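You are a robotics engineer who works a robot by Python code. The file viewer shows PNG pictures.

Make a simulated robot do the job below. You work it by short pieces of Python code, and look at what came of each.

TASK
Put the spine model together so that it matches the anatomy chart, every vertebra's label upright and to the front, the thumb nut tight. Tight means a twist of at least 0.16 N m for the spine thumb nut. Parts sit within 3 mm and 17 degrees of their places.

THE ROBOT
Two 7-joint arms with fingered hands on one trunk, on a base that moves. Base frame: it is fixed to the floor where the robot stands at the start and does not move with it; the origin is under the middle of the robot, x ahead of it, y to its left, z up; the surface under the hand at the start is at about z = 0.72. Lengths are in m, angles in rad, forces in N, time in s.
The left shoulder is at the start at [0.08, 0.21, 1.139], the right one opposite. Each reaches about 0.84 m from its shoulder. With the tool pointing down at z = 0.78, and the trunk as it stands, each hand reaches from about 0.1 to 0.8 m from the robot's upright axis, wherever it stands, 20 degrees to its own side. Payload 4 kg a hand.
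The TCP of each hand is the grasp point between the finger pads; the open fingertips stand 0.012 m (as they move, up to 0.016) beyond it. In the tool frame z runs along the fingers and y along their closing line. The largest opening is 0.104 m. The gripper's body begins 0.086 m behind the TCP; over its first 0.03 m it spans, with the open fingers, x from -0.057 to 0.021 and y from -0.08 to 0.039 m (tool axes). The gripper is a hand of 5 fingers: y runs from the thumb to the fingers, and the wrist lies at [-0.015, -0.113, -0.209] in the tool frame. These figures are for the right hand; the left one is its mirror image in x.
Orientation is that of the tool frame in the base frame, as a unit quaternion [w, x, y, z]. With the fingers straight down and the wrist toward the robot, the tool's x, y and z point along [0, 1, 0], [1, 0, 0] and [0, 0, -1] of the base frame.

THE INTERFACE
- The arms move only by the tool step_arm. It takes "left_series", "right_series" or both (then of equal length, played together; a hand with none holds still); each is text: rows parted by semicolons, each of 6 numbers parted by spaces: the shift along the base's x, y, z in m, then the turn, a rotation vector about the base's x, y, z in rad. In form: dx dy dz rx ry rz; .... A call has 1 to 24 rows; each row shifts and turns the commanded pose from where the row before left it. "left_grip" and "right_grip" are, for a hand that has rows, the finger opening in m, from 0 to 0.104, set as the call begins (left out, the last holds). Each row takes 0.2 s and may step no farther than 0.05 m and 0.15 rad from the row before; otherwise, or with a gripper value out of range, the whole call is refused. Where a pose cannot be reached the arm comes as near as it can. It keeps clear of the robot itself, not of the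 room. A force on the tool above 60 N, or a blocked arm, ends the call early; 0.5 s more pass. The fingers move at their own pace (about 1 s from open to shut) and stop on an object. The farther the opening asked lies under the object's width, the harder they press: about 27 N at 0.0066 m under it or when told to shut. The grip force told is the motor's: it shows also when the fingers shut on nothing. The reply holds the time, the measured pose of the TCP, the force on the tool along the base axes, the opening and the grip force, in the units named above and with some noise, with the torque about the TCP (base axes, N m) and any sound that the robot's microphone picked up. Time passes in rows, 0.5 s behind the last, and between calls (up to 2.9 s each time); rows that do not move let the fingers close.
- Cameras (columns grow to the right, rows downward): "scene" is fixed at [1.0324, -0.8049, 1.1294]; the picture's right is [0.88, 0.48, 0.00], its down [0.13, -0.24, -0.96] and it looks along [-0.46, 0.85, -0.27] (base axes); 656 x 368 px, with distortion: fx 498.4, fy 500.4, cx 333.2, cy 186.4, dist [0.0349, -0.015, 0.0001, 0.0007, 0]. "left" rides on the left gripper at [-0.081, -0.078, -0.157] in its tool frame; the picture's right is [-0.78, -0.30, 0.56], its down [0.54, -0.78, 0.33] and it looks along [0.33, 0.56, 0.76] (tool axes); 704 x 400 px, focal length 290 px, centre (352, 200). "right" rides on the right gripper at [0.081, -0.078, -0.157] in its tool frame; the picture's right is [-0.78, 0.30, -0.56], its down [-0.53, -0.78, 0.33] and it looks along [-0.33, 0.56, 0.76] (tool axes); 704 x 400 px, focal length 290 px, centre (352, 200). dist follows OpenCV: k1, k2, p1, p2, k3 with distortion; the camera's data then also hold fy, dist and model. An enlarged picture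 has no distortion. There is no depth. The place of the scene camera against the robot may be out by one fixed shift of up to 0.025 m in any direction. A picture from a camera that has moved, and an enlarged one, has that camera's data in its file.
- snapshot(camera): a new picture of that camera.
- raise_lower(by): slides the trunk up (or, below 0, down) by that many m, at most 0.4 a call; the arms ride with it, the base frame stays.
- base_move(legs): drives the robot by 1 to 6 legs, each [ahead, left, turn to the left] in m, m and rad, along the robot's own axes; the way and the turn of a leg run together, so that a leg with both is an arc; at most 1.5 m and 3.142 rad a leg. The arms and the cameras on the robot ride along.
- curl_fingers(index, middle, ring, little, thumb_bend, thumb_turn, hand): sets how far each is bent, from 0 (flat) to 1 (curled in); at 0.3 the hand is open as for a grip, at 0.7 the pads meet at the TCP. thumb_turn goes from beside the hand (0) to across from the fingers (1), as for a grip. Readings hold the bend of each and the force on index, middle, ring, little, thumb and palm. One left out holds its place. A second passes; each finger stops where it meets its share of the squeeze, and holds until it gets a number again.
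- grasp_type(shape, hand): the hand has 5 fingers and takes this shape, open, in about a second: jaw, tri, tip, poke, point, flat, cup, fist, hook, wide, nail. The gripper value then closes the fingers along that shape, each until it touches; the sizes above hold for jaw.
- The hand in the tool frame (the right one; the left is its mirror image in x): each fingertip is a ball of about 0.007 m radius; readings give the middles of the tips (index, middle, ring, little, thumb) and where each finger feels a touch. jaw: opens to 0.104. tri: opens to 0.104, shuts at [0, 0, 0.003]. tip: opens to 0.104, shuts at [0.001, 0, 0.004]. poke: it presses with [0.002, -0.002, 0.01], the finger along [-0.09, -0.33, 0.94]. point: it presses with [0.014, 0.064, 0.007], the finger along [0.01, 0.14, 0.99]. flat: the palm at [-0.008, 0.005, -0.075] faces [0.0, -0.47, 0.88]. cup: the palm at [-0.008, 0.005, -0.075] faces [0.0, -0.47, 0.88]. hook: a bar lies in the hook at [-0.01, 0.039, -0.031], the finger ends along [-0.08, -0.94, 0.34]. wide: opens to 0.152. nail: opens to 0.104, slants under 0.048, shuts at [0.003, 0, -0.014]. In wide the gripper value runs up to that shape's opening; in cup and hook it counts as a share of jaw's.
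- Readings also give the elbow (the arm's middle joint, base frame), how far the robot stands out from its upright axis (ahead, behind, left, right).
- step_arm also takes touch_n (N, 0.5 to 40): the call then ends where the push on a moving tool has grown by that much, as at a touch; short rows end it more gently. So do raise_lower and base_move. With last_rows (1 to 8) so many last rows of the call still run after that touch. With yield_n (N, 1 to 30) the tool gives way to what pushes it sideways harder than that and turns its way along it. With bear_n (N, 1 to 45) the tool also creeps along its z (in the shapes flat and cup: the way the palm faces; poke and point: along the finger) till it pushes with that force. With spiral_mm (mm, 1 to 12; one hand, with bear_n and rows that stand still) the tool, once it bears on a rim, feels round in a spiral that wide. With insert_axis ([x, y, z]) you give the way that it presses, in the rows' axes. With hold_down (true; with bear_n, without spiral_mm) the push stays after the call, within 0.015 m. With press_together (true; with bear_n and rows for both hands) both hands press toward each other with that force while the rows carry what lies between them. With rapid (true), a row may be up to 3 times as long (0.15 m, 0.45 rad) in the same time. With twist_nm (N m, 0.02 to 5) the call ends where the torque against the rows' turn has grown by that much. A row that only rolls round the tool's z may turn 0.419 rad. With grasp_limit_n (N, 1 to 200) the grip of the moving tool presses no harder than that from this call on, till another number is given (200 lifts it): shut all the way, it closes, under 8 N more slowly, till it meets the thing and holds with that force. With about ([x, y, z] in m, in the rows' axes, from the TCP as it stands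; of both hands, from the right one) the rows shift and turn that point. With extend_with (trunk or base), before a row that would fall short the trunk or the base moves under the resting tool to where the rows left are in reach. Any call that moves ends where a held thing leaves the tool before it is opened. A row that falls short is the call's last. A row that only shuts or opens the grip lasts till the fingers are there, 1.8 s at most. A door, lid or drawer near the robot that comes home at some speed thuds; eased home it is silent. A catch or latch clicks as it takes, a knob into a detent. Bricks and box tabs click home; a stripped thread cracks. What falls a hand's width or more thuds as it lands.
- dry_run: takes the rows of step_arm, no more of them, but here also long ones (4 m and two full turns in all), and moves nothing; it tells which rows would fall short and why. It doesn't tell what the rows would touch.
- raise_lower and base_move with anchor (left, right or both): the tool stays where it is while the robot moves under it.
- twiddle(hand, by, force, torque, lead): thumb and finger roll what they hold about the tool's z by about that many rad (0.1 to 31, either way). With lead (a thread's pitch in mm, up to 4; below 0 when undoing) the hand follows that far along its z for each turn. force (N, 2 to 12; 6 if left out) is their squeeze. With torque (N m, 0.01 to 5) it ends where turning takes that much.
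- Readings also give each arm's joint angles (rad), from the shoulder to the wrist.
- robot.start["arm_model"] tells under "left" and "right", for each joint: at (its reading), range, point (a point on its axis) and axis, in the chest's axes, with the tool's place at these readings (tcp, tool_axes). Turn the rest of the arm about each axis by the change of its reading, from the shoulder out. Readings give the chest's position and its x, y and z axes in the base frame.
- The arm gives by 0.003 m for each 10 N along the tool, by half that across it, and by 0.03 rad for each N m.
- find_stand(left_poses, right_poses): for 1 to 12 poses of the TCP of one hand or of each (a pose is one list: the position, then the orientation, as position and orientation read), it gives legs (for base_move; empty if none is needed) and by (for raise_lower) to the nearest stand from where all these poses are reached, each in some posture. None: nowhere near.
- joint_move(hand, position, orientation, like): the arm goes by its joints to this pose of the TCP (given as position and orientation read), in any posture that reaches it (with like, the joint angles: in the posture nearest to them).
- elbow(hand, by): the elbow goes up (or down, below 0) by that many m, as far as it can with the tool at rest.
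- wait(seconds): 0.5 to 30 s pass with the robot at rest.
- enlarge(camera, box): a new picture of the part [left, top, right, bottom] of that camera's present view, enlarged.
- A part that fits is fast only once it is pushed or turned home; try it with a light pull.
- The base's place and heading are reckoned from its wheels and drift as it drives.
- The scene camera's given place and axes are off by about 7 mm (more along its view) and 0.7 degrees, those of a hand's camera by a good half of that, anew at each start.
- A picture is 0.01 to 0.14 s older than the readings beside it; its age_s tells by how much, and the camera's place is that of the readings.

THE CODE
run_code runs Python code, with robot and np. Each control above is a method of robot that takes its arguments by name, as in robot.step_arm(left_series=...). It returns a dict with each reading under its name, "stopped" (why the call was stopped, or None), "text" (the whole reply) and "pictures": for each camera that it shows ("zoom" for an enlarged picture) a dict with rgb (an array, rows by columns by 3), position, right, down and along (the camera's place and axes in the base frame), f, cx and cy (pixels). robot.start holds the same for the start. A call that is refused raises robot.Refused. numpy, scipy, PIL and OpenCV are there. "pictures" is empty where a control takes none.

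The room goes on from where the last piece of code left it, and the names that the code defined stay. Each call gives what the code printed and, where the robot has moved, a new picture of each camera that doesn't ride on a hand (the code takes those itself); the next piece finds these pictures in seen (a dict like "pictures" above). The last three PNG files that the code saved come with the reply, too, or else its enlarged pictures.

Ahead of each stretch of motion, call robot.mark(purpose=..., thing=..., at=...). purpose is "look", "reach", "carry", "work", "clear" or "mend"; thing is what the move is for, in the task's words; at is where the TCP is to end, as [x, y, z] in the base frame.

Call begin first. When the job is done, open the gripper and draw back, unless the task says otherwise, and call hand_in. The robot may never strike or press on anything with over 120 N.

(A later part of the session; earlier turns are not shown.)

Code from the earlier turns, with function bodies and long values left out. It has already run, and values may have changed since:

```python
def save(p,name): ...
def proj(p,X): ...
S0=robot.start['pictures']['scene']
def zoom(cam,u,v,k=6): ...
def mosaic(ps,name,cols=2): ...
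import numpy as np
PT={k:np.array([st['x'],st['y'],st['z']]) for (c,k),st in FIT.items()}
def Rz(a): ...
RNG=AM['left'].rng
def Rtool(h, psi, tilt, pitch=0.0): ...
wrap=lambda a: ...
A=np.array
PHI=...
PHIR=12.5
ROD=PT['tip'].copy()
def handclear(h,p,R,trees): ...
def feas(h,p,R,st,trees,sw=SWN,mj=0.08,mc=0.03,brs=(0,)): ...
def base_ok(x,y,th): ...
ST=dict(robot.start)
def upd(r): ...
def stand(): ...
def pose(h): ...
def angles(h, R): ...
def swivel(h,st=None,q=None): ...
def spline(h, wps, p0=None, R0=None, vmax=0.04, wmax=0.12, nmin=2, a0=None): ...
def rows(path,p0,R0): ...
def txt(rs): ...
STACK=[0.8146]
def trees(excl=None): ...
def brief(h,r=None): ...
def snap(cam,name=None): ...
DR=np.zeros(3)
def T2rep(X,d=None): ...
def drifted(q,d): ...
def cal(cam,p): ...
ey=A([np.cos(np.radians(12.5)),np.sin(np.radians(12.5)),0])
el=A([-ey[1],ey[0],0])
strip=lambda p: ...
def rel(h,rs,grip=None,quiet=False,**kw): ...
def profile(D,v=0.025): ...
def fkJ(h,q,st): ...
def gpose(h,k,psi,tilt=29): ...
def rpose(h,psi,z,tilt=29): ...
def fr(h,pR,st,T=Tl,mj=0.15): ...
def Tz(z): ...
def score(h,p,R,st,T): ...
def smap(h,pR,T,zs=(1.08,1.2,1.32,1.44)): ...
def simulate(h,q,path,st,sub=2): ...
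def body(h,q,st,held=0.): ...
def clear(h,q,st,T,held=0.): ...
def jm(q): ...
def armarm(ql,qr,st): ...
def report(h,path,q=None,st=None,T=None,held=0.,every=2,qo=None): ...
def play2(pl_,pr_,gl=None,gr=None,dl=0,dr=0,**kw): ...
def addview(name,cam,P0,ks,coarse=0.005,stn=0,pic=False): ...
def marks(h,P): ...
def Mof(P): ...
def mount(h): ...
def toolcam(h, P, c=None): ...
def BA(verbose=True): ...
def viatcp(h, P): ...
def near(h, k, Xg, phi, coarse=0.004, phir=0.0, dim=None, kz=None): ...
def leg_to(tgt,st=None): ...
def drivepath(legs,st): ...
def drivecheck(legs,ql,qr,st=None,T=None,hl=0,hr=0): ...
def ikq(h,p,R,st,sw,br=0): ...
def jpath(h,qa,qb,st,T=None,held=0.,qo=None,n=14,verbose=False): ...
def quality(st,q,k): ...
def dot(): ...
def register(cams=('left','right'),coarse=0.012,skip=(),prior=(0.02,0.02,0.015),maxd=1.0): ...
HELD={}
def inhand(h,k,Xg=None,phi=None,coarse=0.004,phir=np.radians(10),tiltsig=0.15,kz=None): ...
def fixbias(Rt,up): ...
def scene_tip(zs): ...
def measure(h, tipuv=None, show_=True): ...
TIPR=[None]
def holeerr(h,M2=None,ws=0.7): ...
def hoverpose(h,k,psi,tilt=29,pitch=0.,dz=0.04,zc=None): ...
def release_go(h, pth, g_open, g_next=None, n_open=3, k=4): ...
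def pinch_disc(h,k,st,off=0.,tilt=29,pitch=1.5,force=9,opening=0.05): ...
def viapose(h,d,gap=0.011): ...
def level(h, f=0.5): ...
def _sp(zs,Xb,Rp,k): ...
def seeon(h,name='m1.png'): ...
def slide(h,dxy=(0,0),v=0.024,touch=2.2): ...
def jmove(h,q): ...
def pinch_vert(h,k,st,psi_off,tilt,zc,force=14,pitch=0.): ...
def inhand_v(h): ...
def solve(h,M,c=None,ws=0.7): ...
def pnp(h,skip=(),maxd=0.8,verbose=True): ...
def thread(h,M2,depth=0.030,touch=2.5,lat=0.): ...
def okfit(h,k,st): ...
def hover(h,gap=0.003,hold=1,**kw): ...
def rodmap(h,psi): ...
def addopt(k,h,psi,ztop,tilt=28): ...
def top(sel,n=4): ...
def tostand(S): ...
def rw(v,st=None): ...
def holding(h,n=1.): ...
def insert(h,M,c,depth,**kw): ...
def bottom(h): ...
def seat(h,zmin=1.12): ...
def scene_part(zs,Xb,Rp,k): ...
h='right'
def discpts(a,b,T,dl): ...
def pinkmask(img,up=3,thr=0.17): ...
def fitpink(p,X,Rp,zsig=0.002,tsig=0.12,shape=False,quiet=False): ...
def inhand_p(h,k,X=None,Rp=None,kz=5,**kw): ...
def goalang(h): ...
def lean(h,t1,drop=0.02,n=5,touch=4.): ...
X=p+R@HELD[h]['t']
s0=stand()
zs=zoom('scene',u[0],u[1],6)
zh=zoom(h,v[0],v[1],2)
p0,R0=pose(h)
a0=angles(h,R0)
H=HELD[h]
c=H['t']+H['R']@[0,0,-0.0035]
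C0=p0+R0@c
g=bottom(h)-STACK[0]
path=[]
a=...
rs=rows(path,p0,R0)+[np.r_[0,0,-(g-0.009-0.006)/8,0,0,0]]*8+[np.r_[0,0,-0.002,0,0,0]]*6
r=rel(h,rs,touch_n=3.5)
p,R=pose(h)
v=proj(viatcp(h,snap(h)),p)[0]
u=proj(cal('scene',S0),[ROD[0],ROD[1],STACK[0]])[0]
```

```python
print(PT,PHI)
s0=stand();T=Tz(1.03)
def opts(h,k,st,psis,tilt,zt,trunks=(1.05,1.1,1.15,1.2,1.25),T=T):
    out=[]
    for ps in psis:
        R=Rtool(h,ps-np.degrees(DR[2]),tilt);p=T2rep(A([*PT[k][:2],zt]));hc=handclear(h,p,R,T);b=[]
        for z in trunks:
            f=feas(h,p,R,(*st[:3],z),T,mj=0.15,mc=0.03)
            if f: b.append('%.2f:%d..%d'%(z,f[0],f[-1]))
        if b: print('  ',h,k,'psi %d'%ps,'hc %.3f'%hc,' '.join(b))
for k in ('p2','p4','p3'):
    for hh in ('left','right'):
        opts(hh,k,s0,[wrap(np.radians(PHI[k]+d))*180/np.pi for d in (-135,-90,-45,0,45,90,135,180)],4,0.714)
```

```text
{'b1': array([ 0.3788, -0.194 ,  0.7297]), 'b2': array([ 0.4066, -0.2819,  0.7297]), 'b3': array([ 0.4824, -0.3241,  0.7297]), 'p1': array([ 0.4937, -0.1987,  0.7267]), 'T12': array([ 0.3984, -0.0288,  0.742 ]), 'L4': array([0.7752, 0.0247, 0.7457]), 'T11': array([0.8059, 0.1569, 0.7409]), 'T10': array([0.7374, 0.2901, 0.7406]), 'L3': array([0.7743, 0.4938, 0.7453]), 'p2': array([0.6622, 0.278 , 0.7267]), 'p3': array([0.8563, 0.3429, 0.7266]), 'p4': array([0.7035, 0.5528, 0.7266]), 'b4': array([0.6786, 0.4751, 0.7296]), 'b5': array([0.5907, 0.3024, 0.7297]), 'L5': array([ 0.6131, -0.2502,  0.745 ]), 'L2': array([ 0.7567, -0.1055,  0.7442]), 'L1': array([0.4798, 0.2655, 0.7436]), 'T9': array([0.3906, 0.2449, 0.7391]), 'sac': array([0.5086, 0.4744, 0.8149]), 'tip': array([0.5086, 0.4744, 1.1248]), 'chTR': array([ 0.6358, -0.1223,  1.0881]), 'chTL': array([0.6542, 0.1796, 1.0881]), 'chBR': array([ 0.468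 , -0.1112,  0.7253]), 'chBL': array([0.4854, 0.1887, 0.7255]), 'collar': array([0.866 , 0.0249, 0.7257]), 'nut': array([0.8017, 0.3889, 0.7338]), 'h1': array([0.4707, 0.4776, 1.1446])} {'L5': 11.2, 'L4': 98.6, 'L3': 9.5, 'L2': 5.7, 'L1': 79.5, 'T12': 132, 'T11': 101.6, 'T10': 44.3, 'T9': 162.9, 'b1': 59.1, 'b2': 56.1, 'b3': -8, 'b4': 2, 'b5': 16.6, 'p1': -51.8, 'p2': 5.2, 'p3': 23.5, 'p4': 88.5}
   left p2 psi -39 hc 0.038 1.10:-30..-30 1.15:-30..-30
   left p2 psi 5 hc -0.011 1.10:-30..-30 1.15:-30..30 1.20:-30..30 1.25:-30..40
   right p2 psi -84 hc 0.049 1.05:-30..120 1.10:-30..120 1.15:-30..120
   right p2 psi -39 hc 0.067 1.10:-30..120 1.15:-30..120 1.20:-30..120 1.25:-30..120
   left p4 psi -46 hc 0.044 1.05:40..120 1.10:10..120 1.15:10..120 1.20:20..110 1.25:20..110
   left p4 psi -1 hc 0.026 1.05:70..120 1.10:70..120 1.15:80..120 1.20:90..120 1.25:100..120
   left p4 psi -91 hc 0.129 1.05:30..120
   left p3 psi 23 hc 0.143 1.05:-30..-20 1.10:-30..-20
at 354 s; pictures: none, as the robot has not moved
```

```python
T=Tz(1.03)
for hh,pss in (('right',(-77,-55,-40,-32,-20,12)),('left',(-122,-77,-32,12,58))):
    for ps in pss:
        b=[]
        for z in (1.2,1.25,1.3,1.35,1.4,1.45):
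            f=feas(hh,T2rep(ROD)+[0,0,-0.0],Rtool(hh,ps,4),(*s0[:3],z),T,mj=0.15);b.append('%.2f:%s'%(z,'%d..%d(%d)'%(f[0],f[-1],len(f)) if f else '-'))
        print(hh,ps,' '.join(b))
for S in ((0.2,0.42,np.radians(-17)),(0.22,0.45,np.radians(-20)),(0.2,0.35,np.radians(-10))):
    print(S,base_ok(*S))
    for k in ('p3','p4','p2'):
        for hh in ('left','right'):
            opts(hh,k,S,[wrap(np.radians(PHI[k]+d))*180/np.pi for d in (-135,-90,-60,-30,0,45,90,135,180)],4,0.714,T=Tz(1.08))
```

```text
right -77 1.20:- 1.25:- 1.30:- 1.35:- 1.40:- 1.45:-
right -55 1.20:- 1.25:- 1.30:- 1.35:120..120(1) 1.40:110..120(2) 1.45:-30..120(6)
right -40 1.20:- 1.25:120..120(1) 1.30:110..120(2) 1.35:-30..120(4) 1.40:-30..120(6) 1.45:-30..120(9)
right -32 1.20:- 1.25:120..120(1) 1.30:-30..120(3) 1.35:-30..120(5) 1.40:-30..120(7) 1.45:-30..120(11)
right -20 1.20:110..110(1) 1.25:-30..120(4) 1.30:-30..120(5) 1.35:-30..120(7) 1.40:-30..120(10) 1.45:-30..120(16)
right 12 1.20:-30..100(4) 1.25:-30..110(7) 1.30:-30..120(12) 1.35:-30..120(16) 1.40:-30..120(16) 1.45:-30..120(16)
left -122 1.20:90..100(2) 1.25:80..110(4) 1.30:80..120(5) 1.35:70..120(6) 1.40:70..120(6) 1.45:60..120(7)
left -77 1.20:50..100(6) 1.25:50..110(7) 1.30:50..110(7) 1.35:40..120(9) 1.40:40..120(9) 1.45:30..120(10)
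left -32 1.20:50..100(6) 1.25:40..100(7) 1.30:40..110(8) 1.35:30..120(10) 1.40:10..120(12) 1.45:-10..120(14)
left 12 1.20:80..100(3) 1.25:70..100(4) 1.30:70..110(5) 1.35:50..120(8) 1.40:-30..120(16) 1.45:-30..120(11)
left 58 1.20:- 1.25:- 1.30:110..110(1) 1.35:-30..120(4) 1.40:-30..120(5) 1.45:-30..120(7)
(0.2, 0.42, np.float64(-0.29670597283903605)) True
   left p3 psi -66 hc 0.189 1.05:40..120 1.10:50..110
   left p3 psi -36 hc 0.176 1.05:40..120 1.10:40..120 1.15:50..120 1.20:60..120 1.25:110..110
   left p3 psi -6 hc 0.158 1.05:50..110 1.10:50..100 1.15:60..100 1.20:110..120
   right p3 psi -36 hc 0.163 1.05:-30..120 1.10:-30..120
   right p3 psi -6 hc 0.144 1.05:-30..0 1.10:-30..10 1.15:-30..20
   right p3 psi 23 hc 0.132 1.05:-30..-20 1.10:-30..-30
   left p4 psi -46 hc 0.044 1.05:60..120 1.10:40..120 1.15:-10..120 1.20:-10..120 1.25:-10..110
   left p4 psi -1 hc 0.026 1.05:60..120 1.10:40..120 1.15:30..110 1.20:40..110 1.25:40..100
   left p4 psi 88 hc 0.067 1.10:90..90 1.15:80..90 1.20:80..90 1.25:90..100
   left p4 psi 178 hc 0.106 1.05:100..120 1.10:90..120 1.15:80..120 1.20:60..120 1.25:80..90
   left p4 psi -136 hc 0.114 1.05:60..120 1.10:60..120 1.15:40..120 1.20:20..120 1.25:20..120
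   left p4 psi -91 hc 0.129 1.05:50..120 1.10:30..120 1.15:0..120 1.20:0..120 1.25:0..120
   right p4 psi 58 hc 0.009 1.05:20..120 1.10:10..120 1.15:20..120 1.20:20..120
   right p4 psi 88 hc 0.042 1.05:-10..120 1.10:-10..110
   left p2 psi -84 hc 0.069 1.05:70..120 1.10:70..120 1.15:80..120 1.20:90..120 1.25:110..110
   left p2 psi 5 hc -0.011 1.15:-30..-20 1.20:-30..-20 1.25:-30..-20
   right p2 psi -84 hc 0.049 1.05:120..120 1.10:110..120 1.15:-20..120 1.20:-20..120 1.25:-30..120
   right p2 psi -54 hc 0.046 1.05:120..120 1.10:40..120 1.15:-30..120 1.20:-30..120 1.25:-30..120
   right p2 psi -24 hc 0.048 1.05:120..120 1.10:40..120 1.15:-30..120 1.20:-30..120 1.25:-30..120
   right p2 psi 5 hc -0.002 1.15:-30..-20 1.20:-30..-10 1.25:-30..-10
(0.22, 0.45, np.float64(-0.3490658503988659)) True
   left p3 psi -66 hc 0.189 1.05:30..120 1.10:30..120 1.15:30..120 1.20:50..110
   left p3 psi -36 hc 0.176 1.05:40..120 1.10:30..120 1.15:30..120 1.20:40..120 1.25:50..120
   left p3 psi -6 hc 0.158 1.05:40..120 1.10:40..120 1.15:40..120 1.20:50..120 1.25:80..120
   left p3 psi 23 hc 0.143 1.05:80..80
   right p3 psi -36 hc 0.163 1.05:-30..20 1.10:-30..120 1.15:-30..120
   right p3 psi -6 hc 0.144 1.05:-30..10 1.10:-30..10 1.15:-30..20
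   right p3 psi 23 hc 0.132 1.05:-30..-20 1.10:-30..-20 1.15:-30..-20
   left p4 psi -46 hc 0.044 1.05:60..120 1.10:40..120 1.15:-10..120 1.20:-10..110 1.25:-10..110
   left p4 psi -1 hc 0.026 1.05:60..120 1.10:40..120 1.15:40..110 1.20:50..100 1.25:50..100
   left p4 psi 88 hc 0.067 1.20:70..80 1.25:70..80
   left p4 psi 133 hc 0.090 1.05:110..110
   left p4 psi 178 hc 0.106 1.05:90..120 1.10:90..120 1.15:80..120 1.20:60..120 1.25:30..120
   left p4 psi -136 hc 0.114 1.05:60..120 1.10:50..120 1.15:40..120 1.20:30..120 1.25:10..120
   left p4 psi -91 hc 0.129 1.05:50..120 1.10:40..120 1.15:0..120 1.20:-10..120 1.25:-10..120
   right p4 psi 58 hc 0.009 1.05:30..120 1.10:20..120 1.15:20..120 1.20:20..120 1.25:40..110
   right p4 psi 88 hc 0.042 1.05:0..120 1.10:0..110 1.15:0..110
   left p2 psi -129 hc 0.081 1.05:60..110 1.10:60..90
   left p2 psi -84 hc 0.069 1.05:50..120 1.10:60..120 1.15:60..120 1.20:70..120 1.25:80..120
   left p2 psi -54 hc 0.048 1.15:120..120
   left p2 psi 5 hc -0.011 1.15:-30..-20 1.20:-30..-30 1.25:-30..-30
   right p2 psi -129 hc 0.103 1.20:-30..70
   right p2 psi -84 hc 0.049 1.05:120..120 1.10:110..120 1.15:-10..120 1.20:-10..120 1.25:-10..120
   right p2 psi -54 hc 0.046 1.05:110..120 1.10:40..120 1.15:-30..120 1.20:-30..120 1.25:-30..120
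   right p2 psi -24 hc 0.048 1.05:120..120 1.10:40..120 1.15:-30..120 1.20:-30..120 1.25:-30..110
   right p2 psi 5 hc -0.002 1.15:-30..-20 1.20:-30..-10 1.25:-30..0
(0.2, 0.35, np.float64(-0.17453292519943295)) True
   left p3 psi -36 hc 0.176 1.05:60..100 1.10:70..80
   right p3 psi -36 hc 0.163 1.05:-30..0 1.10:-30..20
   right p3 psi -6 hc 0.144 1.05:-30..-20 1.10:-30..-20 1.15:-30..-10
   left p4 psi -46 hc 0.044 1.05:60..120 1.10:40..120 1.15:0..120 1.20:0..120 1.25:0..110
   left p4 psi -1 hc 0.026 1.05:60..120 1.10:40..120 1.15:40..120 1.20:50..110 1.25:50..110
   left p4 psi 88 hc 0.067 1.05:100..120 1.10:90..120 1.15:100..120 1.20:110..120
   left p4 psi 178 hc 0.106 1.05:110..120 1.10:100..120 1.15:80..120
   left p4 psi -136 hc 0.114 1.05:70..120 1.10:60..120 1.15:50..120 1.20:40..120
   left p4 psi -91 hc 0.129 1.05:50..120 1.10:20..120 1.15:10..120 1.20:10..120 1.25:10..120
   right p4 psi 58 hc 0.009 1.05:0..10 1.10:0..120 1.15:-10..120 1.20:-10..120
   right p4 psi 88 hc 0.042 1.05:-30..120
   left p2 psi -84 hc 0.069 1.05:100..100 1.10:100..100
   left p2 psi -24 hc 0.025 1.15:-30..-20 1.20:-30..-30 1.25:-30..-30
   left p2 psi 5 hc -0.011 1.15:-30..0 1.20:-30..0 1.25:-30..0
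   right p2 psi -84 hc 0.049 1.10:-30..-20 1.15:-30..0 1.20:-30..120 1.25:-30..120
   right p2 psi -54 hc 0.046 1.15:-30..40 1.20:-30..120 1.25:-30..120
   right p2 psi -24 hc 0.048 1.15:-30..40 1.20:-30..50 1.25:-30..120
   right p2 psi 5 hc -0.002 1.15:-30..-30 1.20:-30..-30 1.25:-30..-20
at 354 s; pictures: none, as the robot has not moved
```

```python
T=Tz(1.0)
opts('left','T12',s0,[42],27,0.738,trunks=(1.05,1.1,1.15,1.2,1.25,1.3),T=T)
opts('left','T11',s0,[11.6],27,0.737,trunks=(1.0,1.05,1.1,1.15,1.2,1.25,1.3),T=Tz(1.03))
brief('left');brief('right')
pr0,Rr0=pose('right');ar0=angles('right',Rr0)
wr=[(pr0+[0,0,0.014]+0.003*ey,ar0),(pr0+[0,0,0.04]+0.035*ey-0.005*el,ar0+[-3,0,-2]),(pr0+[0,0,0.05]+0.03*ey-0.085*el,ar0+[-12,0,-4]),(A([0.51,0.22,1.06]),(66,22,5)),(A([0.50,0.0,1.08]),(38,20,8)),(A([0.45,-0.24,1.11]),(10,15,0))]
pr=spline('right',wr,vmax=0.047);Qr=report('right',pr,every=3,T=T)
hpL,haL=hoverpose('left','T12',42,28,0,dz=0.04,zc=0.015)
for by in (0,-0.1,-0.15):
    st1=(*s0[:3],s0[3]+by);pl0,Rl0=pose('left');pl0=pl0+[0,0,by]
    wl=[(A([0.50,0.47,1.19]),(-25,25,3)),(A([0.47,0.27,1.10]),(5,27,3)),(A([0.41,0.08,0.92]),(32,28,0)),(hpL+[0,0.008,0.04],haL),(hpL,haL)]
    pl=spline('left',wl,p0=pl0,R0=Rl0,vmax=0.047);print(by);Ql=report('left',pl,st=st1,every=3,qo=Qr[-1],T=T)
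```

```text
left T12 psi 42 hc 0.077 1.05:-20..80 1.10:-20..80 1.15:-20..70 1.20:-30..70
   left T11 psi 11 hc 0.046 1.05:-10..10 1.10:-10..10 1.15:-10..20
left t 354.0 p [0.5292 0.6204 1.1915] ang [-54.8  25.1  -0.1] F [0.0, -0.3, 0.0] w 0.0608 gf 0.0 sw 79 q [1.361, 1.581, -1.321, 1.248, 2.276, -1.738, -0.74] zc 1.3046 stop stopped in row 16 (right hand): the force on the tool changed by as much as was asked; the commanded pose now lies on the row's line, as far along as the tool got
right t 354.0 p [0.5116 0.4639 0.9913] ang [104.1  23.8   7.1] F [-0.2, -2.3, 1.2] w 0.0281 gf 4.7 sw 65 q [-0.459, 1.265, -1.206, 0.52, 1.756, -1.428, -0.808] zc 1.3046 stop stopped in row 16 (right hand): the force on the tool changed by as much as was asked; the commanded pose now lies on the row's line, as far along as the tool got
 0 [0.518 0.465 1.01 ] [104.  24.   7.] sw   66 clr [ 0.126  0.014  0.25  -0.   ] jm 0.54 (6) err 0.000 aa 0.11
 3 [0.559 0.383 1.042] [91. 24.  3.] sw   62 clr [0.102 0.07  0.162 0.038] jm 0.58 (6) err 0.000 aa 0.18
 6 [0.518 0.259 1.056] [72. 22.  4.] sw   60 clr [0.133 0.072 0.091 0.148] jm 0.63 (6) err 0.000 aa 0.27
 9 [0.505 0.125 1.069] [53. 21.  7.] sw   58 clr [0.176 0.061 0.07  0.283] jm 0.53 (6) err 0.000 aa 0.27
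12 [ 0.499 -0.01   1.081] [37. 20.  8.] sw   57 clr [0.218 0.069 0.079 0.424] jm 0.42 (6) err 0.000 aa 0.27
15 [ 0.477 -0.143  1.097] [21. 17.  5.] sw   53 clr [0.299 0.115 0.108 0.565] jm 0.22 (1) err 0.000 aa 0.27
18 [ 0.45 -0.24  1.11] [10. 15. -0.] sw   46 clr [0.354 0.193 0.178 0.671] jm 0.11 (1) err 0.000 aa 0.27
rows 19 min clr arm,hand,fing-chart,fing-rod [ 0.102  0.014  0.068 -0.   ] jm 0.11 aa 0.11 end sw 46 [ 1.75  1.08 -0.95  1.52  1.56 -1.69 -0.47]
0
 0 [0.526 0.607 1.191] [-52.  25.   0.] sw   80 clr [0.28  0.159 0.418 0.122] jm 0.35 (6) err 0.000 aa 0.27
 3 [0.508 0.515 1.191] [-33.  25.   3.] sw   86 clr [0.28  0.111 0.343 0.063] jm 0.34 (1) err 0.000 aa 0.27
 6 [0.489 0.396 1.171] [-13.  26.   3.] sw  107 clr [0.237 0.07  0.249 0.061] jm 0.23 (2) err 0.000 aa 0.27
 9 [0.471 0.277 1.105] [ 4. 27.  3.] sw  104 clr [0.183 0.115 0.162 0.132] jm 0.37 (4) err 0.000 aa 0.20
12 [0.441 0.175 1.019] [20. 28.  2.] sw   91 clr [0.07  0.147 0.126 0.218] jm 0.22 (7) err 0.000 aa 0.11
15 [0.411 0.082 0.922] [32. 28.  0.] sw   75 clr [0.08  0.136 0.111 0.319] jm 0.12 (7) err 0.000 aa 0.10
18 [ 0.389 -0.019  0.832] [40. 28. -0.] sw   69 clr [0.224 0.118 0.091 0.414] jm 0.14 (7) err 0.000 aa 0.13
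20 [ 0.388 -0.034  0.778] [41. 28. -0.] sw -106 clr [0.191 0.098 0.071 0.424] jm -0.09 (4) err 0.005 aa 0.10
rows 21 min clr arm,hand,fing-chart,fing-rod [0.047 0.068 0.071 0.057] jm -0.09 aa 0.09 end sw -106 [-1.65  0.99 -1.21 -0.26  0.46 -1.1   2.76]
-0.1
 0 [0.526 0.608 1.108] [-52.  25.   0.] sw   81 clr [0.241 0.118 0.403 0.105] jm 0.32 (6) err 0.000 aa 0.27
 3 [0.508 0.517 1.181] [-33.  25.   3.] sw   88 clr [0.241 0.103 0.342 0.055] jm 0.32 (2) err 0.000 aa 0.27
 6 [0.489 0.397 1.172] [-13.  26.   3.] sw  101 clr [0.228 0.071 0.251 0.061] jm 0.15 (2) err 0.000 aa 0.27
 9 [0.472 0.278 1.105] [ 4. 27.  3.] sw  125 clr [0.197 0.114 0.163 0.131] jm -0.11 (2) err 0.000 aa 0.21
12 [0.441 0.175 1.019] [20. 28.  2.] sw  108 clr [0.098 0.147 0.126 0.218] jm 0.19 (7) err 0.000 aa 0.09
15 [0.411 0.082 0.922] [32. 28.  0.] sw   98 clr [0.106 0.137 0.111 0.319] jm -0.03 (7) err 0.000 aa 0.01
18 [ 0.389 -0.019  0.833] [40. 28. -0.] sw   89 clr [0.195 0.118 0.091 0.414] jm 0.05 (7) err 0.000 aa 0.05
20 [ 0.388 -0.034  0.778] [41. 28. -0.] sw   85 clr [0.178 0.095 0.068 0.427] jm 0.09 (7) err 0.000 aa 0.08
rows 21 min clr arm,hand,fing-chart,fing-rod [0.081 0.069 0.068 0.055] jm -0.11 aa 0.01 end sw 85 [-1.12  1.11 -1.66  0.68  0.65 -1.58  2.91]
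-0.15
 0 [0.527 0.611 1.059] [-53.  25.   0.] sw   80 clr [0.232 0.116 0.401 0.079] jm 0.30 (6) err 0.000 aa 0.27
 3 [0.512 0.538 1.16 ] [-37.  25.   2.] sw   86 clr [0.232 0.094 0.354 0.053] jm 0.29 (2) err 0.000 aa 0.27
 6 [0.493 0.426 1.182] [-18.  25.   3.] sw   93 clr [0.232 0.081 0.274 0.067] jm 0.15 (2) err 0.000 aa 0.27
 9 [0.477 0.307 1.123] [-0. 27.  3.] sw  119 clr [0.195 0.091 0.181 0.104] jm -0.09 (2) err 0.000 aa 0.26
12 [0.451 0.201 1.045] [16. 27.  2.] sw  119 clr [0.149 0.152 0.13  0.195] jm 0.00 (2) err 0.000 aa 0.13
15 [0.419 0.11  0.95 ] [29. 28.  0.] sw  106 clr [0.086 0.141 0.116 0.288] jm 0.02 (7) err 0.000 aa 0.00
18 [0.394 0.01  0.864] [38. 28. -0.] sw  101 clr [0.171 0.127 0.1   0.389] jm -0.02 (7) err 0.000 aa -0.01
21 [ 0.388 -0.034  0.778] [41. 28. -0.] sw   96 clr [0.177 0.095 0.068 0.427] jm 0.05 (7) err 0.000 aa 0.05
rows 22 min clr arm,hand,fing-chart,fing-rod [0.071 0.068 0.068 0.052] jm -0.16 aa -0.03 end sw 96 [-1.06  1.26 -1.82  0.84  0.85 -1.65  2.96]
at 354 s; pictures: none, as the robot has not moved
```

```python
by=-0.13;qa=A(ST['left_joint angles'])
for sw in (0,20,40):
    qb=ikq('left',hpL+[0,0,-by],Rtool('left',*haL),s0,sw);print(sw,np.round(qb,2));print(jpath('left',qa,qb,s0,T,0.0,Qr[-1],verbose=False))
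```

```text
0 [-1.5   0.76 -0.    0.78 -0.78 -1.62  2.38]
clr [ 0.002 -0.013 -0.007  0.113] aa 0.06 dev 0.24 sink 0.000 len 0.93 dq 3.12
20 [-1.31  0.79 -0.45  0.78 -0.45 -1.7   2.49]
clr [-0.004 -0.039 -0.01   0.096] aa 0.06 dev 0.21 sink 0.000 len 0.88 dq 3.23
40 [-1.17  0.87 -0.87  0.78 -0.11 -1.74  2.62]
clr [ 0.004 -0.035 -0.008  0.078] aa 0.06 dev 0.18 sink 0.000 len 0.85 dq 3.36
at 354 s; pictures: none, as the robot has not moved
```

```python
import time
from scipy.optimize import minimize
def evalpath(h,wps,q,st,T,p0,R0,qo,held=0.,vmax=0.047,skip0=0,skip1=0):
    pth=spline(h,wps,p0=p0,R0=R0,vmax=vmax);Q=simulate(h,q,pth,st,sub=1)
    n=len(Q);C=A([clear(h,x,st,T,held) for x in Q]);aa=min(armarm(*((x,qo) if h=='left' else (qo,x)),st) for x in Q[::2]+[Q[-1]])
    C[:skip0,[1,3]]=1
    if skip1: C[-skip1:,[1,3]]=1
    J=A([jm(x).min() for x in Q]);err=max(np.linalg.norm(fkJ(h,x,st)[0]-pp[0]) for x,pp in zip(Q[::2],pth[::2]))
    return dict(pth=pth,Q=Q,c=C.min(0),aa=aa,jm=J.min(),n=n,sw=swivel(h,st,Q[-1]),err=err,jv=np.abs(np.diff(A([q]+Q),axis=0)).max())
def cost(e,swt=None,cm=0.05):
    f=lambda x:max(x,0)
    c=e['n']*0.03+30*sum(f(cm-x) for x in e['c'])+20*f(0.08-e['aa'])+6*f(0.22-e['jm'])+100*f(e['err']-0.002)+4*f(e['jv']-0.33)
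    if swt is not None: c+=0.03*(f(swt[0]-e['sw'])+f(e['sw']-swt[1]))
    return c
def optpath(h,w0,tail,q,st,T,p0,R0,qo,held=0.,swt=None,tmax=12,head=(),sig=(0.03,0.03,0.03,12,6,6),seed=0,cm=0.05,**kw):
    rng=np.random.default_rng(seed);x=A([[*p,*a] for p,a in w0],float);mk=lambda x:list(head)+[(v[:3],tuple(v[3:])) for v in x]+list(tail)
    def F(x):
        e=evalpath(h,mk(x),q,st,T,p0,R0,qo,held,**kw);P=A([p0]+[p for p,R in e['pth']]);an=A([angles(h,R) for p,R in e['pth']]);an[:,0]=np.unwrap(an[:,0],period=360)
        return cost(e,swt,cm)+1.0*np.linalg.norm(np.diff(P,axis=0),axis=1).sum()+0.004*np.abs(np.diff(an,axis=0)).sum(),e
    fb,eb=F(x);t0=time.time();s=1.;it=0
    while time.time()-t0<tmax:
        d=rng.normal(size=x.shape)*A(sig)*s*(rng.random(x.shape)<0.5);f,e=F(x+d);it+=1
        if f<fb: x=x+d;fb,eb=f,e;s=min(s*1.3,1.5)
        else: s=max(s*0.95,0.2)
    print('it',it,'cost %.2f'%fb,'rows',eb['n'],'clr',eb['c'].round(3),'aa %.2f jm %.2f sw %.0f err %.3f jv %.2f'%(eb['aa'],eb['jm'],eb['sw'],eb['err'],eb['jv']));print(x.round(3).tolist());eb['w']=mk(x);eb['x']=x;return eb
tail=[(hpL+[0,0.004,0.03],haL),(hpL,haL)]
E={}
for by in (-0.13,):
    st1=(*s0[:3],s0[3]+by);pl0,Rl0=pose('left');pl0=pl0+[0,0,by]
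    E['front']=optpath('left',[(A([0.42,0.56,1.02]),(-25,22,8)),(A([0.39,0.38,0.95]),(0,25,8)),(A([0.39,0.15,0.87]),(25,27,3))],tail,qa,st1,T,pl0,Rl0,Qr[-1],swt=(0,55),tmax=20)
    E['over']=optpath('left',[(A([0.50,0.47,1.19]),(-25,25,3)),(A([0.47,0.27,1.10]),(5,27,3)),(A([0.41,0.08,0.92]),(32,28,0))],tail,qa,st1,T,pl0,Rl0,Qr[-1],swt=(0,55),tmax=20)
```

```text
it 151 cost 4.08 rows 24 clr [0.064 0.047 0.054 0.053] aa 0.05 jm 0.13 sw 45 err 0.000 jv 0.47
[[0.413, 0.544, 1.05, -42.368, 8.648, 17.776], [0.376, 0.366, 0.931, 2.357, 23.236, 13.525], [0.406, 0.149, 0.771, 25.211, 27.854, 0.787]]
it 133 cost 5.57 rows 27 clr [0.05  0.071 0.068 0.064] aa 0.02 jm 0.06 sw 90 err 0.000 jv 0.33
[[0.415, 0.512, 1.205, -21.529, 20.817, 13.257], [0.521, 0.264, 1.117, -14.471, 30.393, 14.424], [0.427, 0.096, 0.909, -5.907, 24.102, -1.558]]
at 354 s; pictures: none, as the robot has not moved
```

```python
def best(h,k,S,psis,tilt,zt,T,trunks=(1.0,1.05,1.1,1.15,1.2,1.25,1.3)):
    b=(-1,)
    for ps in psis:
        R=Rtool(h,ps-np.degrees(DR[2]),tilt);p=T2rep(A([*(PT[k][:2] if k!='rod' else ROD[:2]),zt]))
        if k!='rod' and handclear(h,p,R,T)<0.02: continue
        for z in trunks:
            s=score(h,p,R,(*S,z),T)
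            if s>b[0]: b=(s,ps,z)
    return b
fm=lambda b:'%.2f/%d/%.2f'%b if len(b)>1 else '   -   '
T=Tz(1.04)
for S in [(0.1187,0.2573,-0.02)]+[(x,y,np.radians(t)) for x in (0.1,0.16) for y in (0.08,0.16) for t in (-15,0,12)]:
    if not base_ok(*S): print(S,'no room');continue
    print(np.round(S,2),'T12',fm(best('left','T12',S,[42],27,0.738,T)),'T11',fm(best('left','T11',S,[11.6],27,0.737,T)),'p2L',fm(best('left','p2',S,[-85,-55,-40,-25],4,0.714,T)),'p2R',fm(best('right','p2',S,[-85,-55,-25,5],4,0.714,T)),'p4L',fm(best('left','p4',S,[-1,-46,-91],4,0.714,T)),'T10L',fm(best('left','T10',S,[-46],27,0.737,T)),'rodL',fm(best('left','rod',S,[-77],27,1.1,T,(1.25,1.3,1.35))),'T9L',fm(best('left','T9',S,[73],27,0.736,T)),'colL',fm(best('left','collar',S,[-75,-45,-15,15],0,0.71,T)))
```

```text
[ 0.12  0.26 -0.02] T12 1.16/42/1.15 T11 0.78/11/1.15 p2L 0.87/-25/1.15 p2R 1.20/-55/1.15 p4L 1.20/-46/1.00 T10L -0.36/-46/1.00 rodL 1.20/-77/1.30 T9L 1.05/73/1.30 colL    -   
[ 0.1   0.08 -0.26] T12 1.04/42/1.25 T11 0.78/11/1.25 p2L 1.20/-25/1.20 p2R    -    p4L 0.25/-46/1.00 T10L 0.68/-46/1.10 rodL 0.53/-77/1.35 T9L 0.20/73/1.10 colL 0.20/15/1.05
[0.1  0.08 0.  ] T12 1.20/42/1.25 T11 0.79/11/1.10 p2L 1.20/-25/1.20 p2R 0.97/-25/1.05 p4L 0.20/-46/1.00 T10L 0.35/-46/1.00 rodL 0.60/-77/1.35 T9L 0.20/73/1.15 colL    -   
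[0.1  0.08 0.21] T12 1.20/42/1.20 T11 0.86/11/1.00 p2L 1.20/-25/1.15 p2R 1.01/-25/1.15 p4L -0.02/-1/1.00 T10L    -    rodL 0.51/-77/1.35 T9L 0.29/73/1.15 colL    -   
[ 0.1   0.16 -0.26] T12 1.08/42/1.25 T11 0.73/11/1.20 p2L 1.18/-25/1.20 p2R 1.14/-25/1.05 p4L 1.20/-46/1.00 T10L 0.23/-46/1.05 rodL 1.07/-77/1.35 T9L 0.38/73/1.30 colL    -   
[0.1  0.16 0.  ] T12 1.20/42/1.25 T11 0.79/11/1.10 p2L 1.11/-25/1.15 p2R 1.14/-25/1.15 p4L 1.20/-46/1.00 T10L -0.14/-46/1.00 rodL 1.11/-77/1.35 T9L 0.59/73/1.25 colL    -   
[0.1  0.16 0.21] T12 1.20/42/1.20 T11 0.84/11/1.00 p2L 1.08/-25/1.15 p2R 1.20/-55/1.15 p4L 0.54/-46/1.00 T10L    -    rodL 1.02/-77/1.35 T9L 0.59/73/1.25 colL    -   
[ 0.16  0.08 -0.26] T12 0.70/42/1.20 T11 0.70/11/1.30 p2L 1.20/-85/1.30 p2R 0.86/-25/1.00 p4L 0.61/-46/1.00 T10L 0.86/-46/1.20 rodL 0.39/-77/1.35 T9L 0.20/73/1.10 colL 0.94/-45/1.00
[0.16 0.08 0.  ] T12 0.90/42/1.25 T11 0.72/11/1.20 p2L 1.20/-25/1.20 p2R 0.94/-25/1.15 p4L 0.76/-46/1.00 T10L 0.56/-46/1.05 rodL 0.74/-77/1.35 T9L 0.20/73/1.05 colL 0.20/-15/1.10
[0.16 0.08 0.21] T12 1.05/42/1.25 T11 0.78/11/1.15 p2L 1.20/-25/1.20 p2R 0.97/-55/1.10 p4L 0.53/-46/1.00 T10L 0.36/-46/1.00 rodL 0.74/-77/1.35 T9L 0.20/73/1.15 colL    -   
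[ 0.16  0.16 -0.26] T12 0.68/42/1.25 T11 0.68/11/1.20 p2L 1.19/-25/1.20 p2R 1.11/-25/1.15 p4L 1.20/-46/1.10 T10L 0.40/-46/1.10 rodL 0.41/-77/1.35 T9L 0.44/73/1.30 colL 1.01/-45/1.00
[0.16 0.16 0.  ] T12 0.92/42/1.25 T11 0.73/11/1.15 p2L 1.10/-25/1.20 p2R 1.20/-55/1.15 p4L 1.20/-46/1.00 T10L 0.02/-46/1.05 rodL 1.20/-77/1.35 T9L 0.64/73/1.30 colL    -   
[0.16 0.16 0.21] T12 1.05/42/1.25 T11 0.78/11/1.15 p2L 1.08/-25/1.15 p2R 1.20/-55/1.20 p4L 1.20/-46/1.00 T10L 0.20/-46/1.15 rodL 1.11/-77/1.35 T9L 0.64/73/1.30 colL    -
at 354 s; pictures: none, as the robot has not moved
```

```python
T=Tz(1.0)
wr=[(pr0+[0,0,0.014]+0.003*ey,ar0),(pr0+[0,0,0.04]+0.035*ey-0.005*el,ar0+[-3,0,-2]),(pr0+[0,0,0.05]+0.03*ey-0.085*el,ar0+[-12,0,-4]),(A([0.51,0.22,1.06]),(68,22,5)),(A([0.505,0.0,1.09]),(45,20,8)),(A([0.49,-0.29,1.13]),(20,15,0))]
pr=spline('right',wr,vmax=0.047);Qr=report('right',pr,every=0,T=T)
pl0,Rl0=pose('left')
for up in (0.10,0.16):
    tail=[(hpL+[0,0,up],haL)]
    E['f%d'%(up*100)]=optpath('left',[(A([0.42,0.56,1.14]),(-35,15,12)),(A([0.385,0.38,1.05]),(0,23,12)),(A([0.40,0.15,0.85+up]),(25,27,3))],tail,qa,s0,T,pl0,Rl0,Qr[-1],swt=(0,35),tmax=22)
```

```text
rows 20 min clr arm,hand,fing-chart,fing-rod [ 0.102  0.014  0.067 -0.   ] jm 0.29 aa 0.11 end sw 57 [ 1.57  1.33 -1.05  1.1   1.76 -1.67 -0.75]
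it 149 cost 2.91 rows 24 clr [0.083 0.051 0.104 0.062] aa 0.11 jm 0.15 sw 42 err 0.000 jv 0.35
[[0.415, 0.543, 1.17, -53.556, 10.622, 13.213], [0.382, 0.346, 1.038, 4.849, 23.921, 11.622], [0.416, 0.14, 0.929, 28.928, 28.409, -5.052]]
it 166 cost 3.34 rows 25 clr [0.06  0.05  0.131 0.067] aa 0.06 jm 0.14 sw 43 err 0.000 jv 0.33
[[0.41, 0.566, 1.13, -59.39, 10.211, 14.511], [0.377, 0.346, 1.039, 5.853, 20.886, 13.468], [0.383, 0.121, 0.914, 19.28, 25.655, -5.663]]
at 354 s; pictures: none, as the robot has not moved
```

```python
e=E['f10'];pl=e['pth'];Ql=report('left',pl,every=2,qo=Qr[-1],T=T)
print([round(float(armarm(Ql[i],Qr[min(i+3,len(Qr)-1)],s0)),2) for i in range(len(Ql))])
st1=(*s0[:3],s0[3]-0.10);Rg=Rtool('left',haL[0],27,0)
Qg=report('left',[(hpL-[0,0,0.02],Rg),(hpL-[0,0,0.04],Rg)],q=Ql[-1],st=st1,qo=Qr[-1],T=T,every=1)
```

```text
0 [0.513 0.611 1.19 ] [-55.  23.   2.] sw   81 clr [0.28  0.154 0.424 0.121] jm 0.33 (6) err 0.000 aa 0.27
 2 [0.448 0.575 1.18 ] [-54.  14.  10.] sw   86 clr [0.28  0.114 0.405 0.091] jm 0.25 (1) err 0.000 aa 0.27
 4 [0.404 0.508 1.153] [-49.  11.  13.] sw   89 clr [0.271 0.075 0.363 0.073] jm 0.20 (1) err 0.000 aa 0.27
 6 [0.394 0.469 1.128] [-37.  14.  13.] sw   90 clr [0.25  0.055 0.335 0.062] jm 0.20 (1) err 0.000 aa 0.27
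 8 [0.388 0.439 1.105] [-25.  17.  13.] sw   93 clr [0.236 0.051 0.314 0.066] jm 0.21 (1) err 0.000 aa 0.27
10 [0.384 0.409 1.081] [-13.  20.  12.] sw   95 clr [0.224 0.063 0.294 0.081] jm 0.22 (4) err 0.000 aa 0.27
12 [0.382 0.369 1.053] [-0. 23. 12.] sw   85 clr [0.202 0.086 0.263 0.105] jm 0.15 (4) err 0.000 aa 0.24
14 [0.387 0.303 1.013] [12. 25.  9.] sw   58 clr [0.161 0.117 0.209 0.131] jm 0.26 (4) err 0.000 aa 0.19
16 [0.405 0.227 0.969] [21. 27.  0.] sw   38 clr [0.105 0.167 0.148 0.185] jm 0.20 (6) err 0.000 aa 0.14
18 [0.416 0.146 0.932] [28. 28. -5.] sw   22 clr [0.131 0.141 0.114 0.258] jm 0.22 (6) err 0.000 aa 0.13
20 [0.41  0.062 0.902] [35. 28. -4.] sw   33 clr [0.137 0.133 0.104 0.341] jm 0.18 (6) err 0.000 aa 0.11
22 [ 0.393 -0.015  0.882] [40. 28. -1.] sw   38 clr [0.209 0.136 0.108 0.416] jm 0.30 (6) err 0.000 aa 0.12
23 [ 0.388 -0.034  0.878] [41. 28. -0.] sw   39 clr [0.232 0.137 0.11  0.435] jm 0.35 (7) err 0.000 aa 0.12
rows 24 min clr arm,hand,fing-chart,fing-rod [0.105 0.051 0.104 0.062] jm 0.15 aa 0.11 end sw 39 [-1.22  0.85 -0.83  0.68 -0.14 -1.65  2.65]
[0.17, 0.2, 0.22, 0.23, 0.24, 0.26, 0.27, 0.27, 0.27, 0.27, 0.27, 0.26, 0.24, 0.21, 0.19, 0.16, 0.14, 0.13, 0.13, 0.12, 0.11, 0.12, 0.12, 0.12]
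 0 [ 0.388 -0.034  0.758] [41. 27. -0.] sw   39 clr [0.153 0.087 0.06  0.427] jm 0.34 (7) err 0.000 aa 0.13
 1 [ 0.388 -0.034  0.738] [41. 27. -0.] sw   39 clr [0.136 0.078 0.053 0.427] jm 0.31 (7) err 0.000 aa 0.14
rows 2 min clr arm,hand,fing-chart,fing-rod [0.136 0.078 0.053 0.427] jm 0.31 aa 0.13 end sw 39 [-1.29  0.87 -0.8   0.49 -0.13 -1.52  2.7 ]
at 354 s; pictures: none, as the robot has not moved
```

```python
robot.mark(purpose='clear',thing='pink disc',at=[float(x) for x in pr[2][0]])
rs=[np.zeros(6)]*2+rows(pr,*pose('right'))
r=rel('right',rs[:5],grip=0.045)
u=proj(cal('scene',S0),[ROD[0],ROD[1],STACK[0]])[0];im1=np.asarray(zoom('scene',u[0],u[1],6)['rgb'])[:,180:500]
v=proj(viatcp('right',snap('right')),T2rep(A([ROD[0],ROD[1],STACK[0]])))[0];im2=np.asarray(zoom('right',v[0],v[1],4)['rgb'])[:,130:574]
if not r['stopped']:
    STACK[0]+=0.007
    robot.mark(purpose='reach',thing='T12 vertebra',at=[float(x) for x in hpL])
    rl=rows(pl,*pose('left'));rr=rs[5:];rr=rr+[np.zeros(6)]*(len(rl)-len(rr))
    r=upd(robot.step_arm(left_series=txt(rl),right_series=txt(rr)));brief('left');brief('right')
mosaic([im1,im2],'m1.png')
```

```text
right t 357.0 p [0.5558 0.426  1.0362] ang [96.1 24.1  3.7] F [-0.3, 1.1, -0.7] w 0.0448 gf 0.1 sw 62 q [-0.278, 1.288, -1.136, 0.651, 1.744, -1.459, -0.721] zc 1.3046 stop None
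left t 360.2 p [0.3848 0.4178 1.0859] ang [-16.   19.2  12.9] F [-0.3, 0.3, -0.1] w 0.0608 gf 0.1 sw 100 q [1.618, 1.719, -1.662, 2.512, 1.539, -0.881, 0.792] zc 1.3069 stop None
right t 360.2 p [ 0.5025 -0.0569  1.0971] ang [39.7 19.6  8.1] F [1.1, 0.2, 0.0] w 0.0448 gf 0.0 sw 56 q [1.374, 1.14, -1.161, 1.688, 1.669, -1.67, -0.312] zc 1.3069 stop None
at 360 s; pictures: scene, m1.png
```

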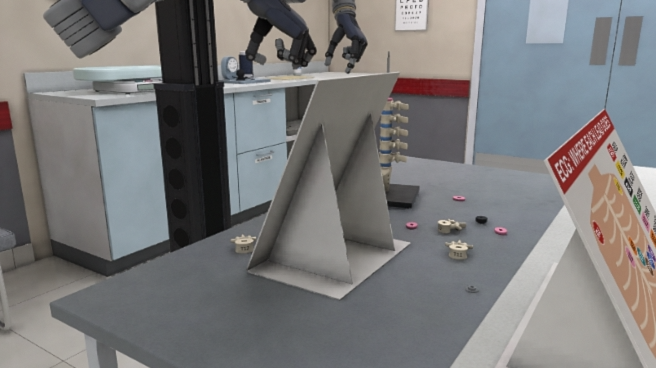

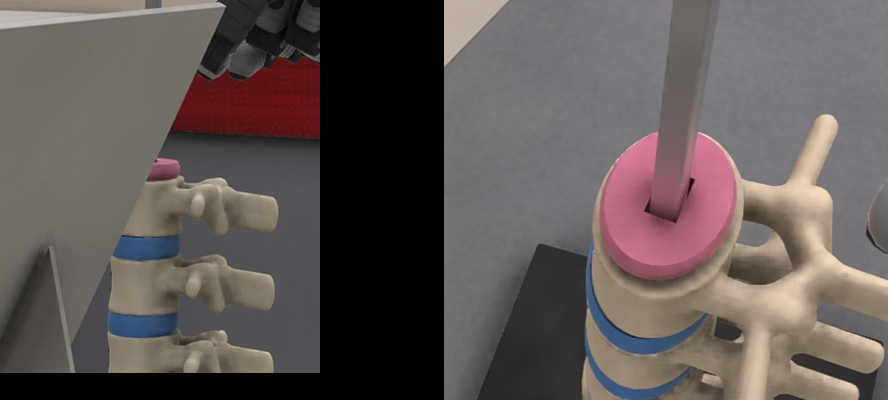

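```python
print(r['text'][:1500])
a=snap('left');q=viatcp('left',a);v=proj(q,T2rep(A([ROD[0],ROD[1],0.97])))[0];print(v);save(a,'m1.png')
b=snap('right');v2=proj(viatcp('right',b),T2rep(A([ROD[0],ROD[1],0.97])))[0];print(v2);save(b,'m2.png')
```

```text
time_s: 360.2
left_position: [0.3848, 0.4178, 1.0859]
left_orientation: [0.011, 0.771, 0.605, -0.199]
left_ft_force: [-0.3, 0.3, -0.1]
left_wrist_torque: [-0.02, -0.02, 0.03]
left_width: 0.0608
left_grip_force: 0.1
left_shape: tip
left_bend: [0.46, 0.93, 0.95, 0.96, 0.47, 1.0]
left_finger forces: [0.0, 0.0, 0.1, 0.0, 0.1, 0.0]
left_fingertips: [[-0.0002, 0.0371, 0.0042], [0.0088, -0.0031, -0.0465], [0.0254, -0.0068, -0.055], [0.0364, -0.0083, -0.0623], [0.0001, -0.0375, 0.0029]]
left_joint angles: [1.618, 1.719, -1.662, 2.512, 1.539, -0.881, 0.792]
left_elbow: [0.1738, 0.7603, 1.3553]
left hand out of reach, approached as far as the arm can: row 11 (row 11: the arm would meet the robot's body; short by 0.011 m and 0.07 rad)
right_position: [0.5025, -0.0569, 1.0971]
right_orientation: [-0.183, 0.429, 0.885, 0.009]
right_ft_force: [1.1, 0.2, 0.0]
right_wrist_torque: [0.01, -0.03, 0.01]
right_width: 0.0448
right_grip_force: 0.0
right_shape: nail
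right_bend: [0.61, 0.93, 0.95, 0.96, 0.4, 1.0]
right_finger forces: [0.0, 0.1, 0.0, 0.1, 0.1, 0.0]
right_fingertips: [[0.0017, 0.03, -0.0148], [-0.0098, -0.0039, -0.0472], [-0.0245, -0.0075, -0.0549], [-0.0366, -0.0089, -0.0618], [0.0015, -0.0298, -0.0149]]
right_joint angles: [1.374, 1.14, -1.161, 1.688, 1.669, -1.67, -0.312]
right_elbow: [0.2198, -0.2246, 1.1745]
left joints allow a turn about the tool's z of: [4.014, 0.0]
right joints allow a turn about the tool's z of: [2.443, -1.92]
trunk travel left (down, up): [-0.681, 0.159]
robo
[278.1984 206.4495]
[161.9177 -40.9847]
at 360 s; pictures: m1.png, m2.png
```

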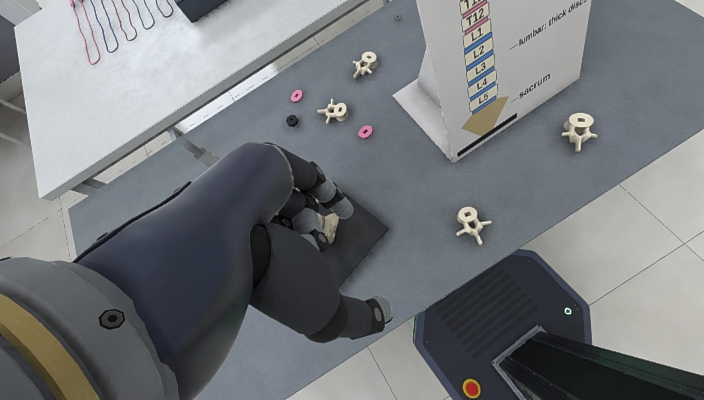

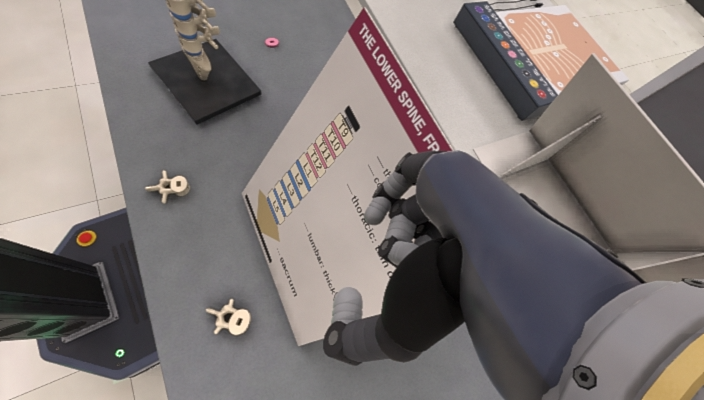

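```python
def jm(q):
    lo=q-RNG[:,0];lo[3]+=0.2;hi=RNG[:,1]-q;hi[3]-=0.03;return np.minimum(lo,hi)
s0=stand();qa=A(ST['left_joint angles']);pl0,Rl0=pose('left')
pr=spline('right',[(A([0.49,-0.29,1.13]),(20,15,0))],vmax=0.04);Qr=report('right',pr,every=0,T=T)
_ev=evalpath
def evalpath(h,wps,q,st,T,p0,R0,qo,held=0.,vmax=0.047,skip0=0,skip1=0,jskip=0):
    e=_ev(h,wps,q,st,T,p0,R0,qo,held,vmax,skip0,skip1)
    if jskip: e['jm']=min(min(jm(x).min() for x in e['Q'][jskip:]),min(jm(x).min() for x in e['Q'][:jskip])+0.2)
    return e
tail=[(hpL+[0,0,0.10],haL)]
E['a']=optpath('left',[(A([0.42,0.33,1.02]),(-12,22,14)),(A([0.43,0.15,0.92]),(20,27,3))],tail,qa,s0,T,pl0,Rl0,Qr[-1],swt=(0,50),tmax=20,jskip=2)
E['b']=optpath('left',[(A([0.39,0.39,0.97]),(-12,22,10)),(A([0.41,0.2,0.88]),(15,27,3))],tail,qa,s0,T,pl0,Rl0,Qr[-1],swt=(0,50),tmax=20,jskip=2,seed=1)
for k in 'ab': report('left',E[k]['pth'],every=1,qo=Qr[-1],T=T)
```

```text
rows 8 min clr arm,hand,fing-chart,fing-rod [0.239 0.073 0.081 0.489] jm 0.29 aa 0.27 end sw 57 [ 1.57  1.32 -1.05  1.1   1.76 -1.67 -0.76]
it 230 cost 1.37 rows 16 clr [0.069 0.05  0.094 0.07 ] aa 0.12 jm 0.22 sw 49 err 0.000 jv 0.28
[[0.436, 0.283, 0.995, -23.552, 23.681, 12.271], [0.416, 0.112, 0.911, 2.496, 29.637, 8.78]]
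it 223 cost 1.47 rows 16 clr [0.052 0.05  0.08  0.068] aa 0.12 jm 0.22 sw 50 err 0.000 jv 0.32
[[0.465, 0.285, 1.028, -18.456, 13.98, 12.383], [0.424, 0.216, 0.859, 5.095, 17.167, 0.078]]
 0 [0.394 0.403 1.075] [-18.  20.  13.] sw  100 clr [0.206 0.051 0.279 0.07 ] jm 0.06 (4) err 0.000 aa 0.27
 1 [0.41  0.377 1.055] [-21.  21.  13.] sw   98 clr [0.169 0.05  0.243 0.071] jm 0.13 (4) err 0.000 aa 0.26
 2 [0.425 0.342 1.031] [-23.  22.  13.] sw   94 clr [0.128 0.061 0.2   0.083] jm 0.22 (4) err 0.000 aa 0.25
 3 [0.435 0.304 1.007] [-24.  23.  12.] sw   89 clr [0.098 0.077 0.16  0.104] jm 0.31 (4) err 0.000 aa 0.24
 4 [0.436 0.265 0.984] [-23.  24.  12.] sw   83 clr [0.081 0.097 0.129 0.134] jm 0.39 (4) err 0.000 aa 0.22
 5 [0.433 0.225 0.962] [-19.  26.  12.] sw   74 clr [0.072 0.116 0.107 0.17 ] jm 0.45 (4) err 0.000 aa 0.20
 6 [0.428 0.188 0.943] [-13.  28.  11.] sw   64 clr [0.073 0.104 0.097 0.204] jm 0.52 (4) err 0.000 aa 0.19
 7 [0.423 0.155 0.927] [-6. 29. 10.] sw   55 clr [0.083 0.1   0.095 0.234] jm 0.60 (4) err 0.000 aa 0.17
 8 [0.418 0.124 0.915] [ 0. 30.  9.] sw   47 clr [0.077 0.103 0.094 0.265] jm 0.69 (4) err 0.000 aa 0.16
 9 [0.413 0.093 0.905] [ 7. 30.  8.] sw   42 clr [0.071 0.107 0.095 0.297] jm 0.63 (6) err 0.000 aa 0.16
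10 [0.408 0.062 0.897] [13. 30.  7.] sw   41 clr [0.074 0.111 0.097 0.328] jm 0.54 (6) err 0.000 aa 0.14
11 [0.403 0.034 0.889] [20. 29.  5.] sw   43 clr [0.094 0.116 0.098 0.358] jm 0.47 (6) err 0.000 aa 0.13
12 [0.398 0.01  0.883] [26. 29.  4.] sw   45 clr [0.128 0.121 0.1   0.383] jm 0.41 (6) err 0.000 aa 0.12
13 [ 0.394 -0.012  0.88 ] [33. 29.  2.] sw   48 clr [0.17  0.128 0.104 0.408] jm 0.37 (6) err 0.000 aa 0.12
14 [ 0.39  -0.027  0.878] [38. 28.  1.] sw   49 clr [0.207 0.134 0.107 0.426] jm 0.31 (7) err 0.000 aa 0.12
15 [ 0.388 -0.034  0.878] [41. 28.  0.] sw   49 clr [0.229 0.137 0.11  0.435] jm 0.29 (7) err 0.000 aa 0.12
rows 16 min clr arm,hand,fing-chart,fing-rod [0.071 0.05  0.094 0.07 ] jm 0.06 aa 0.12 end sw 49 [-1.18  0.9  -1.03  0.67  0.04 -1.65  2.72]
 0 [0.398 0.402 1.084] [-17.  18.  13.] sw  101 clr [0.211 0.05  0.279 0.068] jm 0.05 (4) err 0.000 aa 0.27
 1 [0.419 0.373 1.078] [-18.  17.  13.] sw  101 clr [0.184 0.052 0.242 0.068] jm 0.12 (4) err 0.000 aa 0.25
 2 [0.444 0.338 1.064] [-18.  15.  13.] sw  100 clr [0.155 0.07  0.196 0.089] jm 0.22 (4) err 0.000 aa 0.23
 3 [0.462 0.302 1.042] [-18.  14.  13.] sw   99 clr [0.133 0.095 0.153 0.112] jm 0.33 (4) err 0.000 aa 0.21
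 4 [0.463 0.273 1.009] [-18.  14.  12.] sw   96 clr [0.107 0.116 0.123 0.123] jm 0.39 (4) err 0.000 aa 0.20
 5 [0.456 0.259 0.966] [-14.  15.   9.] sw   91 clr [0.079 0.117 0.108 0.133] jm 0.42 (4) err 0.000 aa 0.20
 6 [0.446 0.248 0.922] [-8. 15.  5.] sw   84 clr [0.064 0.108 0.096 0.145] jm 0.41 (3) err 0.000 aa 0.21
 7 [0.436 0.237 0.885] [-3. 16.  2.] sw   75 clr [0.067 0.102 0.086 0.16 ] jm 0.33 (3) err 0.000 aa 0.22
 8 [0.426 0.221 0.861] [ 4. 17.  0.] sw   65 clr [0.066 0.098 0.08  0.179] jm 0.33 (3) err 0.000 aa 0.22
 9 [0.418 0.193 0.859] [10. 18.  0.] sw   55 clr [0.062 0.099 0.08  0.208] jm 0.47 (3) err 0.000 aa 0.21
10 [0.41  0.156 0.86 ] [17. 20.  0.] sw   46 clr [0.068 0.105 0.086 0.244] jm 0.40 (6) err 0.000 aa 0.18
11 [0.403 0.112 0.862] [23. 22.  0.] sw   41 clr [0.081 0.113 0.092 0.287] jm 0.33 (6) err 0.000 aa 0.16
12 [0.397 0.067 0.865] [29. 24.  0.] sw   43 clr [0.11  0.121 0.098 0.332] jm 0.29 (6) err 0.000 aa 0.14
13 [0.393 0.022 0.87 ] [34. 26.  0.] sw   47 clr [0.154 0.128 0.103 0.377] jm 0.29 (6) err 0.000 aa 0.13
14 [ 0.39  -0.014  0.875] [38. 27.  0.] sw   49 clr [0.201 0.134 0.107 0.414] jm 0.31 (7) err 0.000 aa 0.12
15 [ 0.388 -0.034  0.878] [41. 28. -0.] sw   50 clr [0.229 0.137 0.11  0.435] jm 0.28 (7) err 0.000 aa 0.12
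rows 16 min clr arm,hand,fing-chart,fing-rod [0.062 0.05  0.08  0.068] jm 0.05 aa 0.12 end sw 50 [-1.17  0.9  -1.04  0.67  0.05 -1.65  2.72]
at 360 s; pictures: none, as the robot has not moved
```

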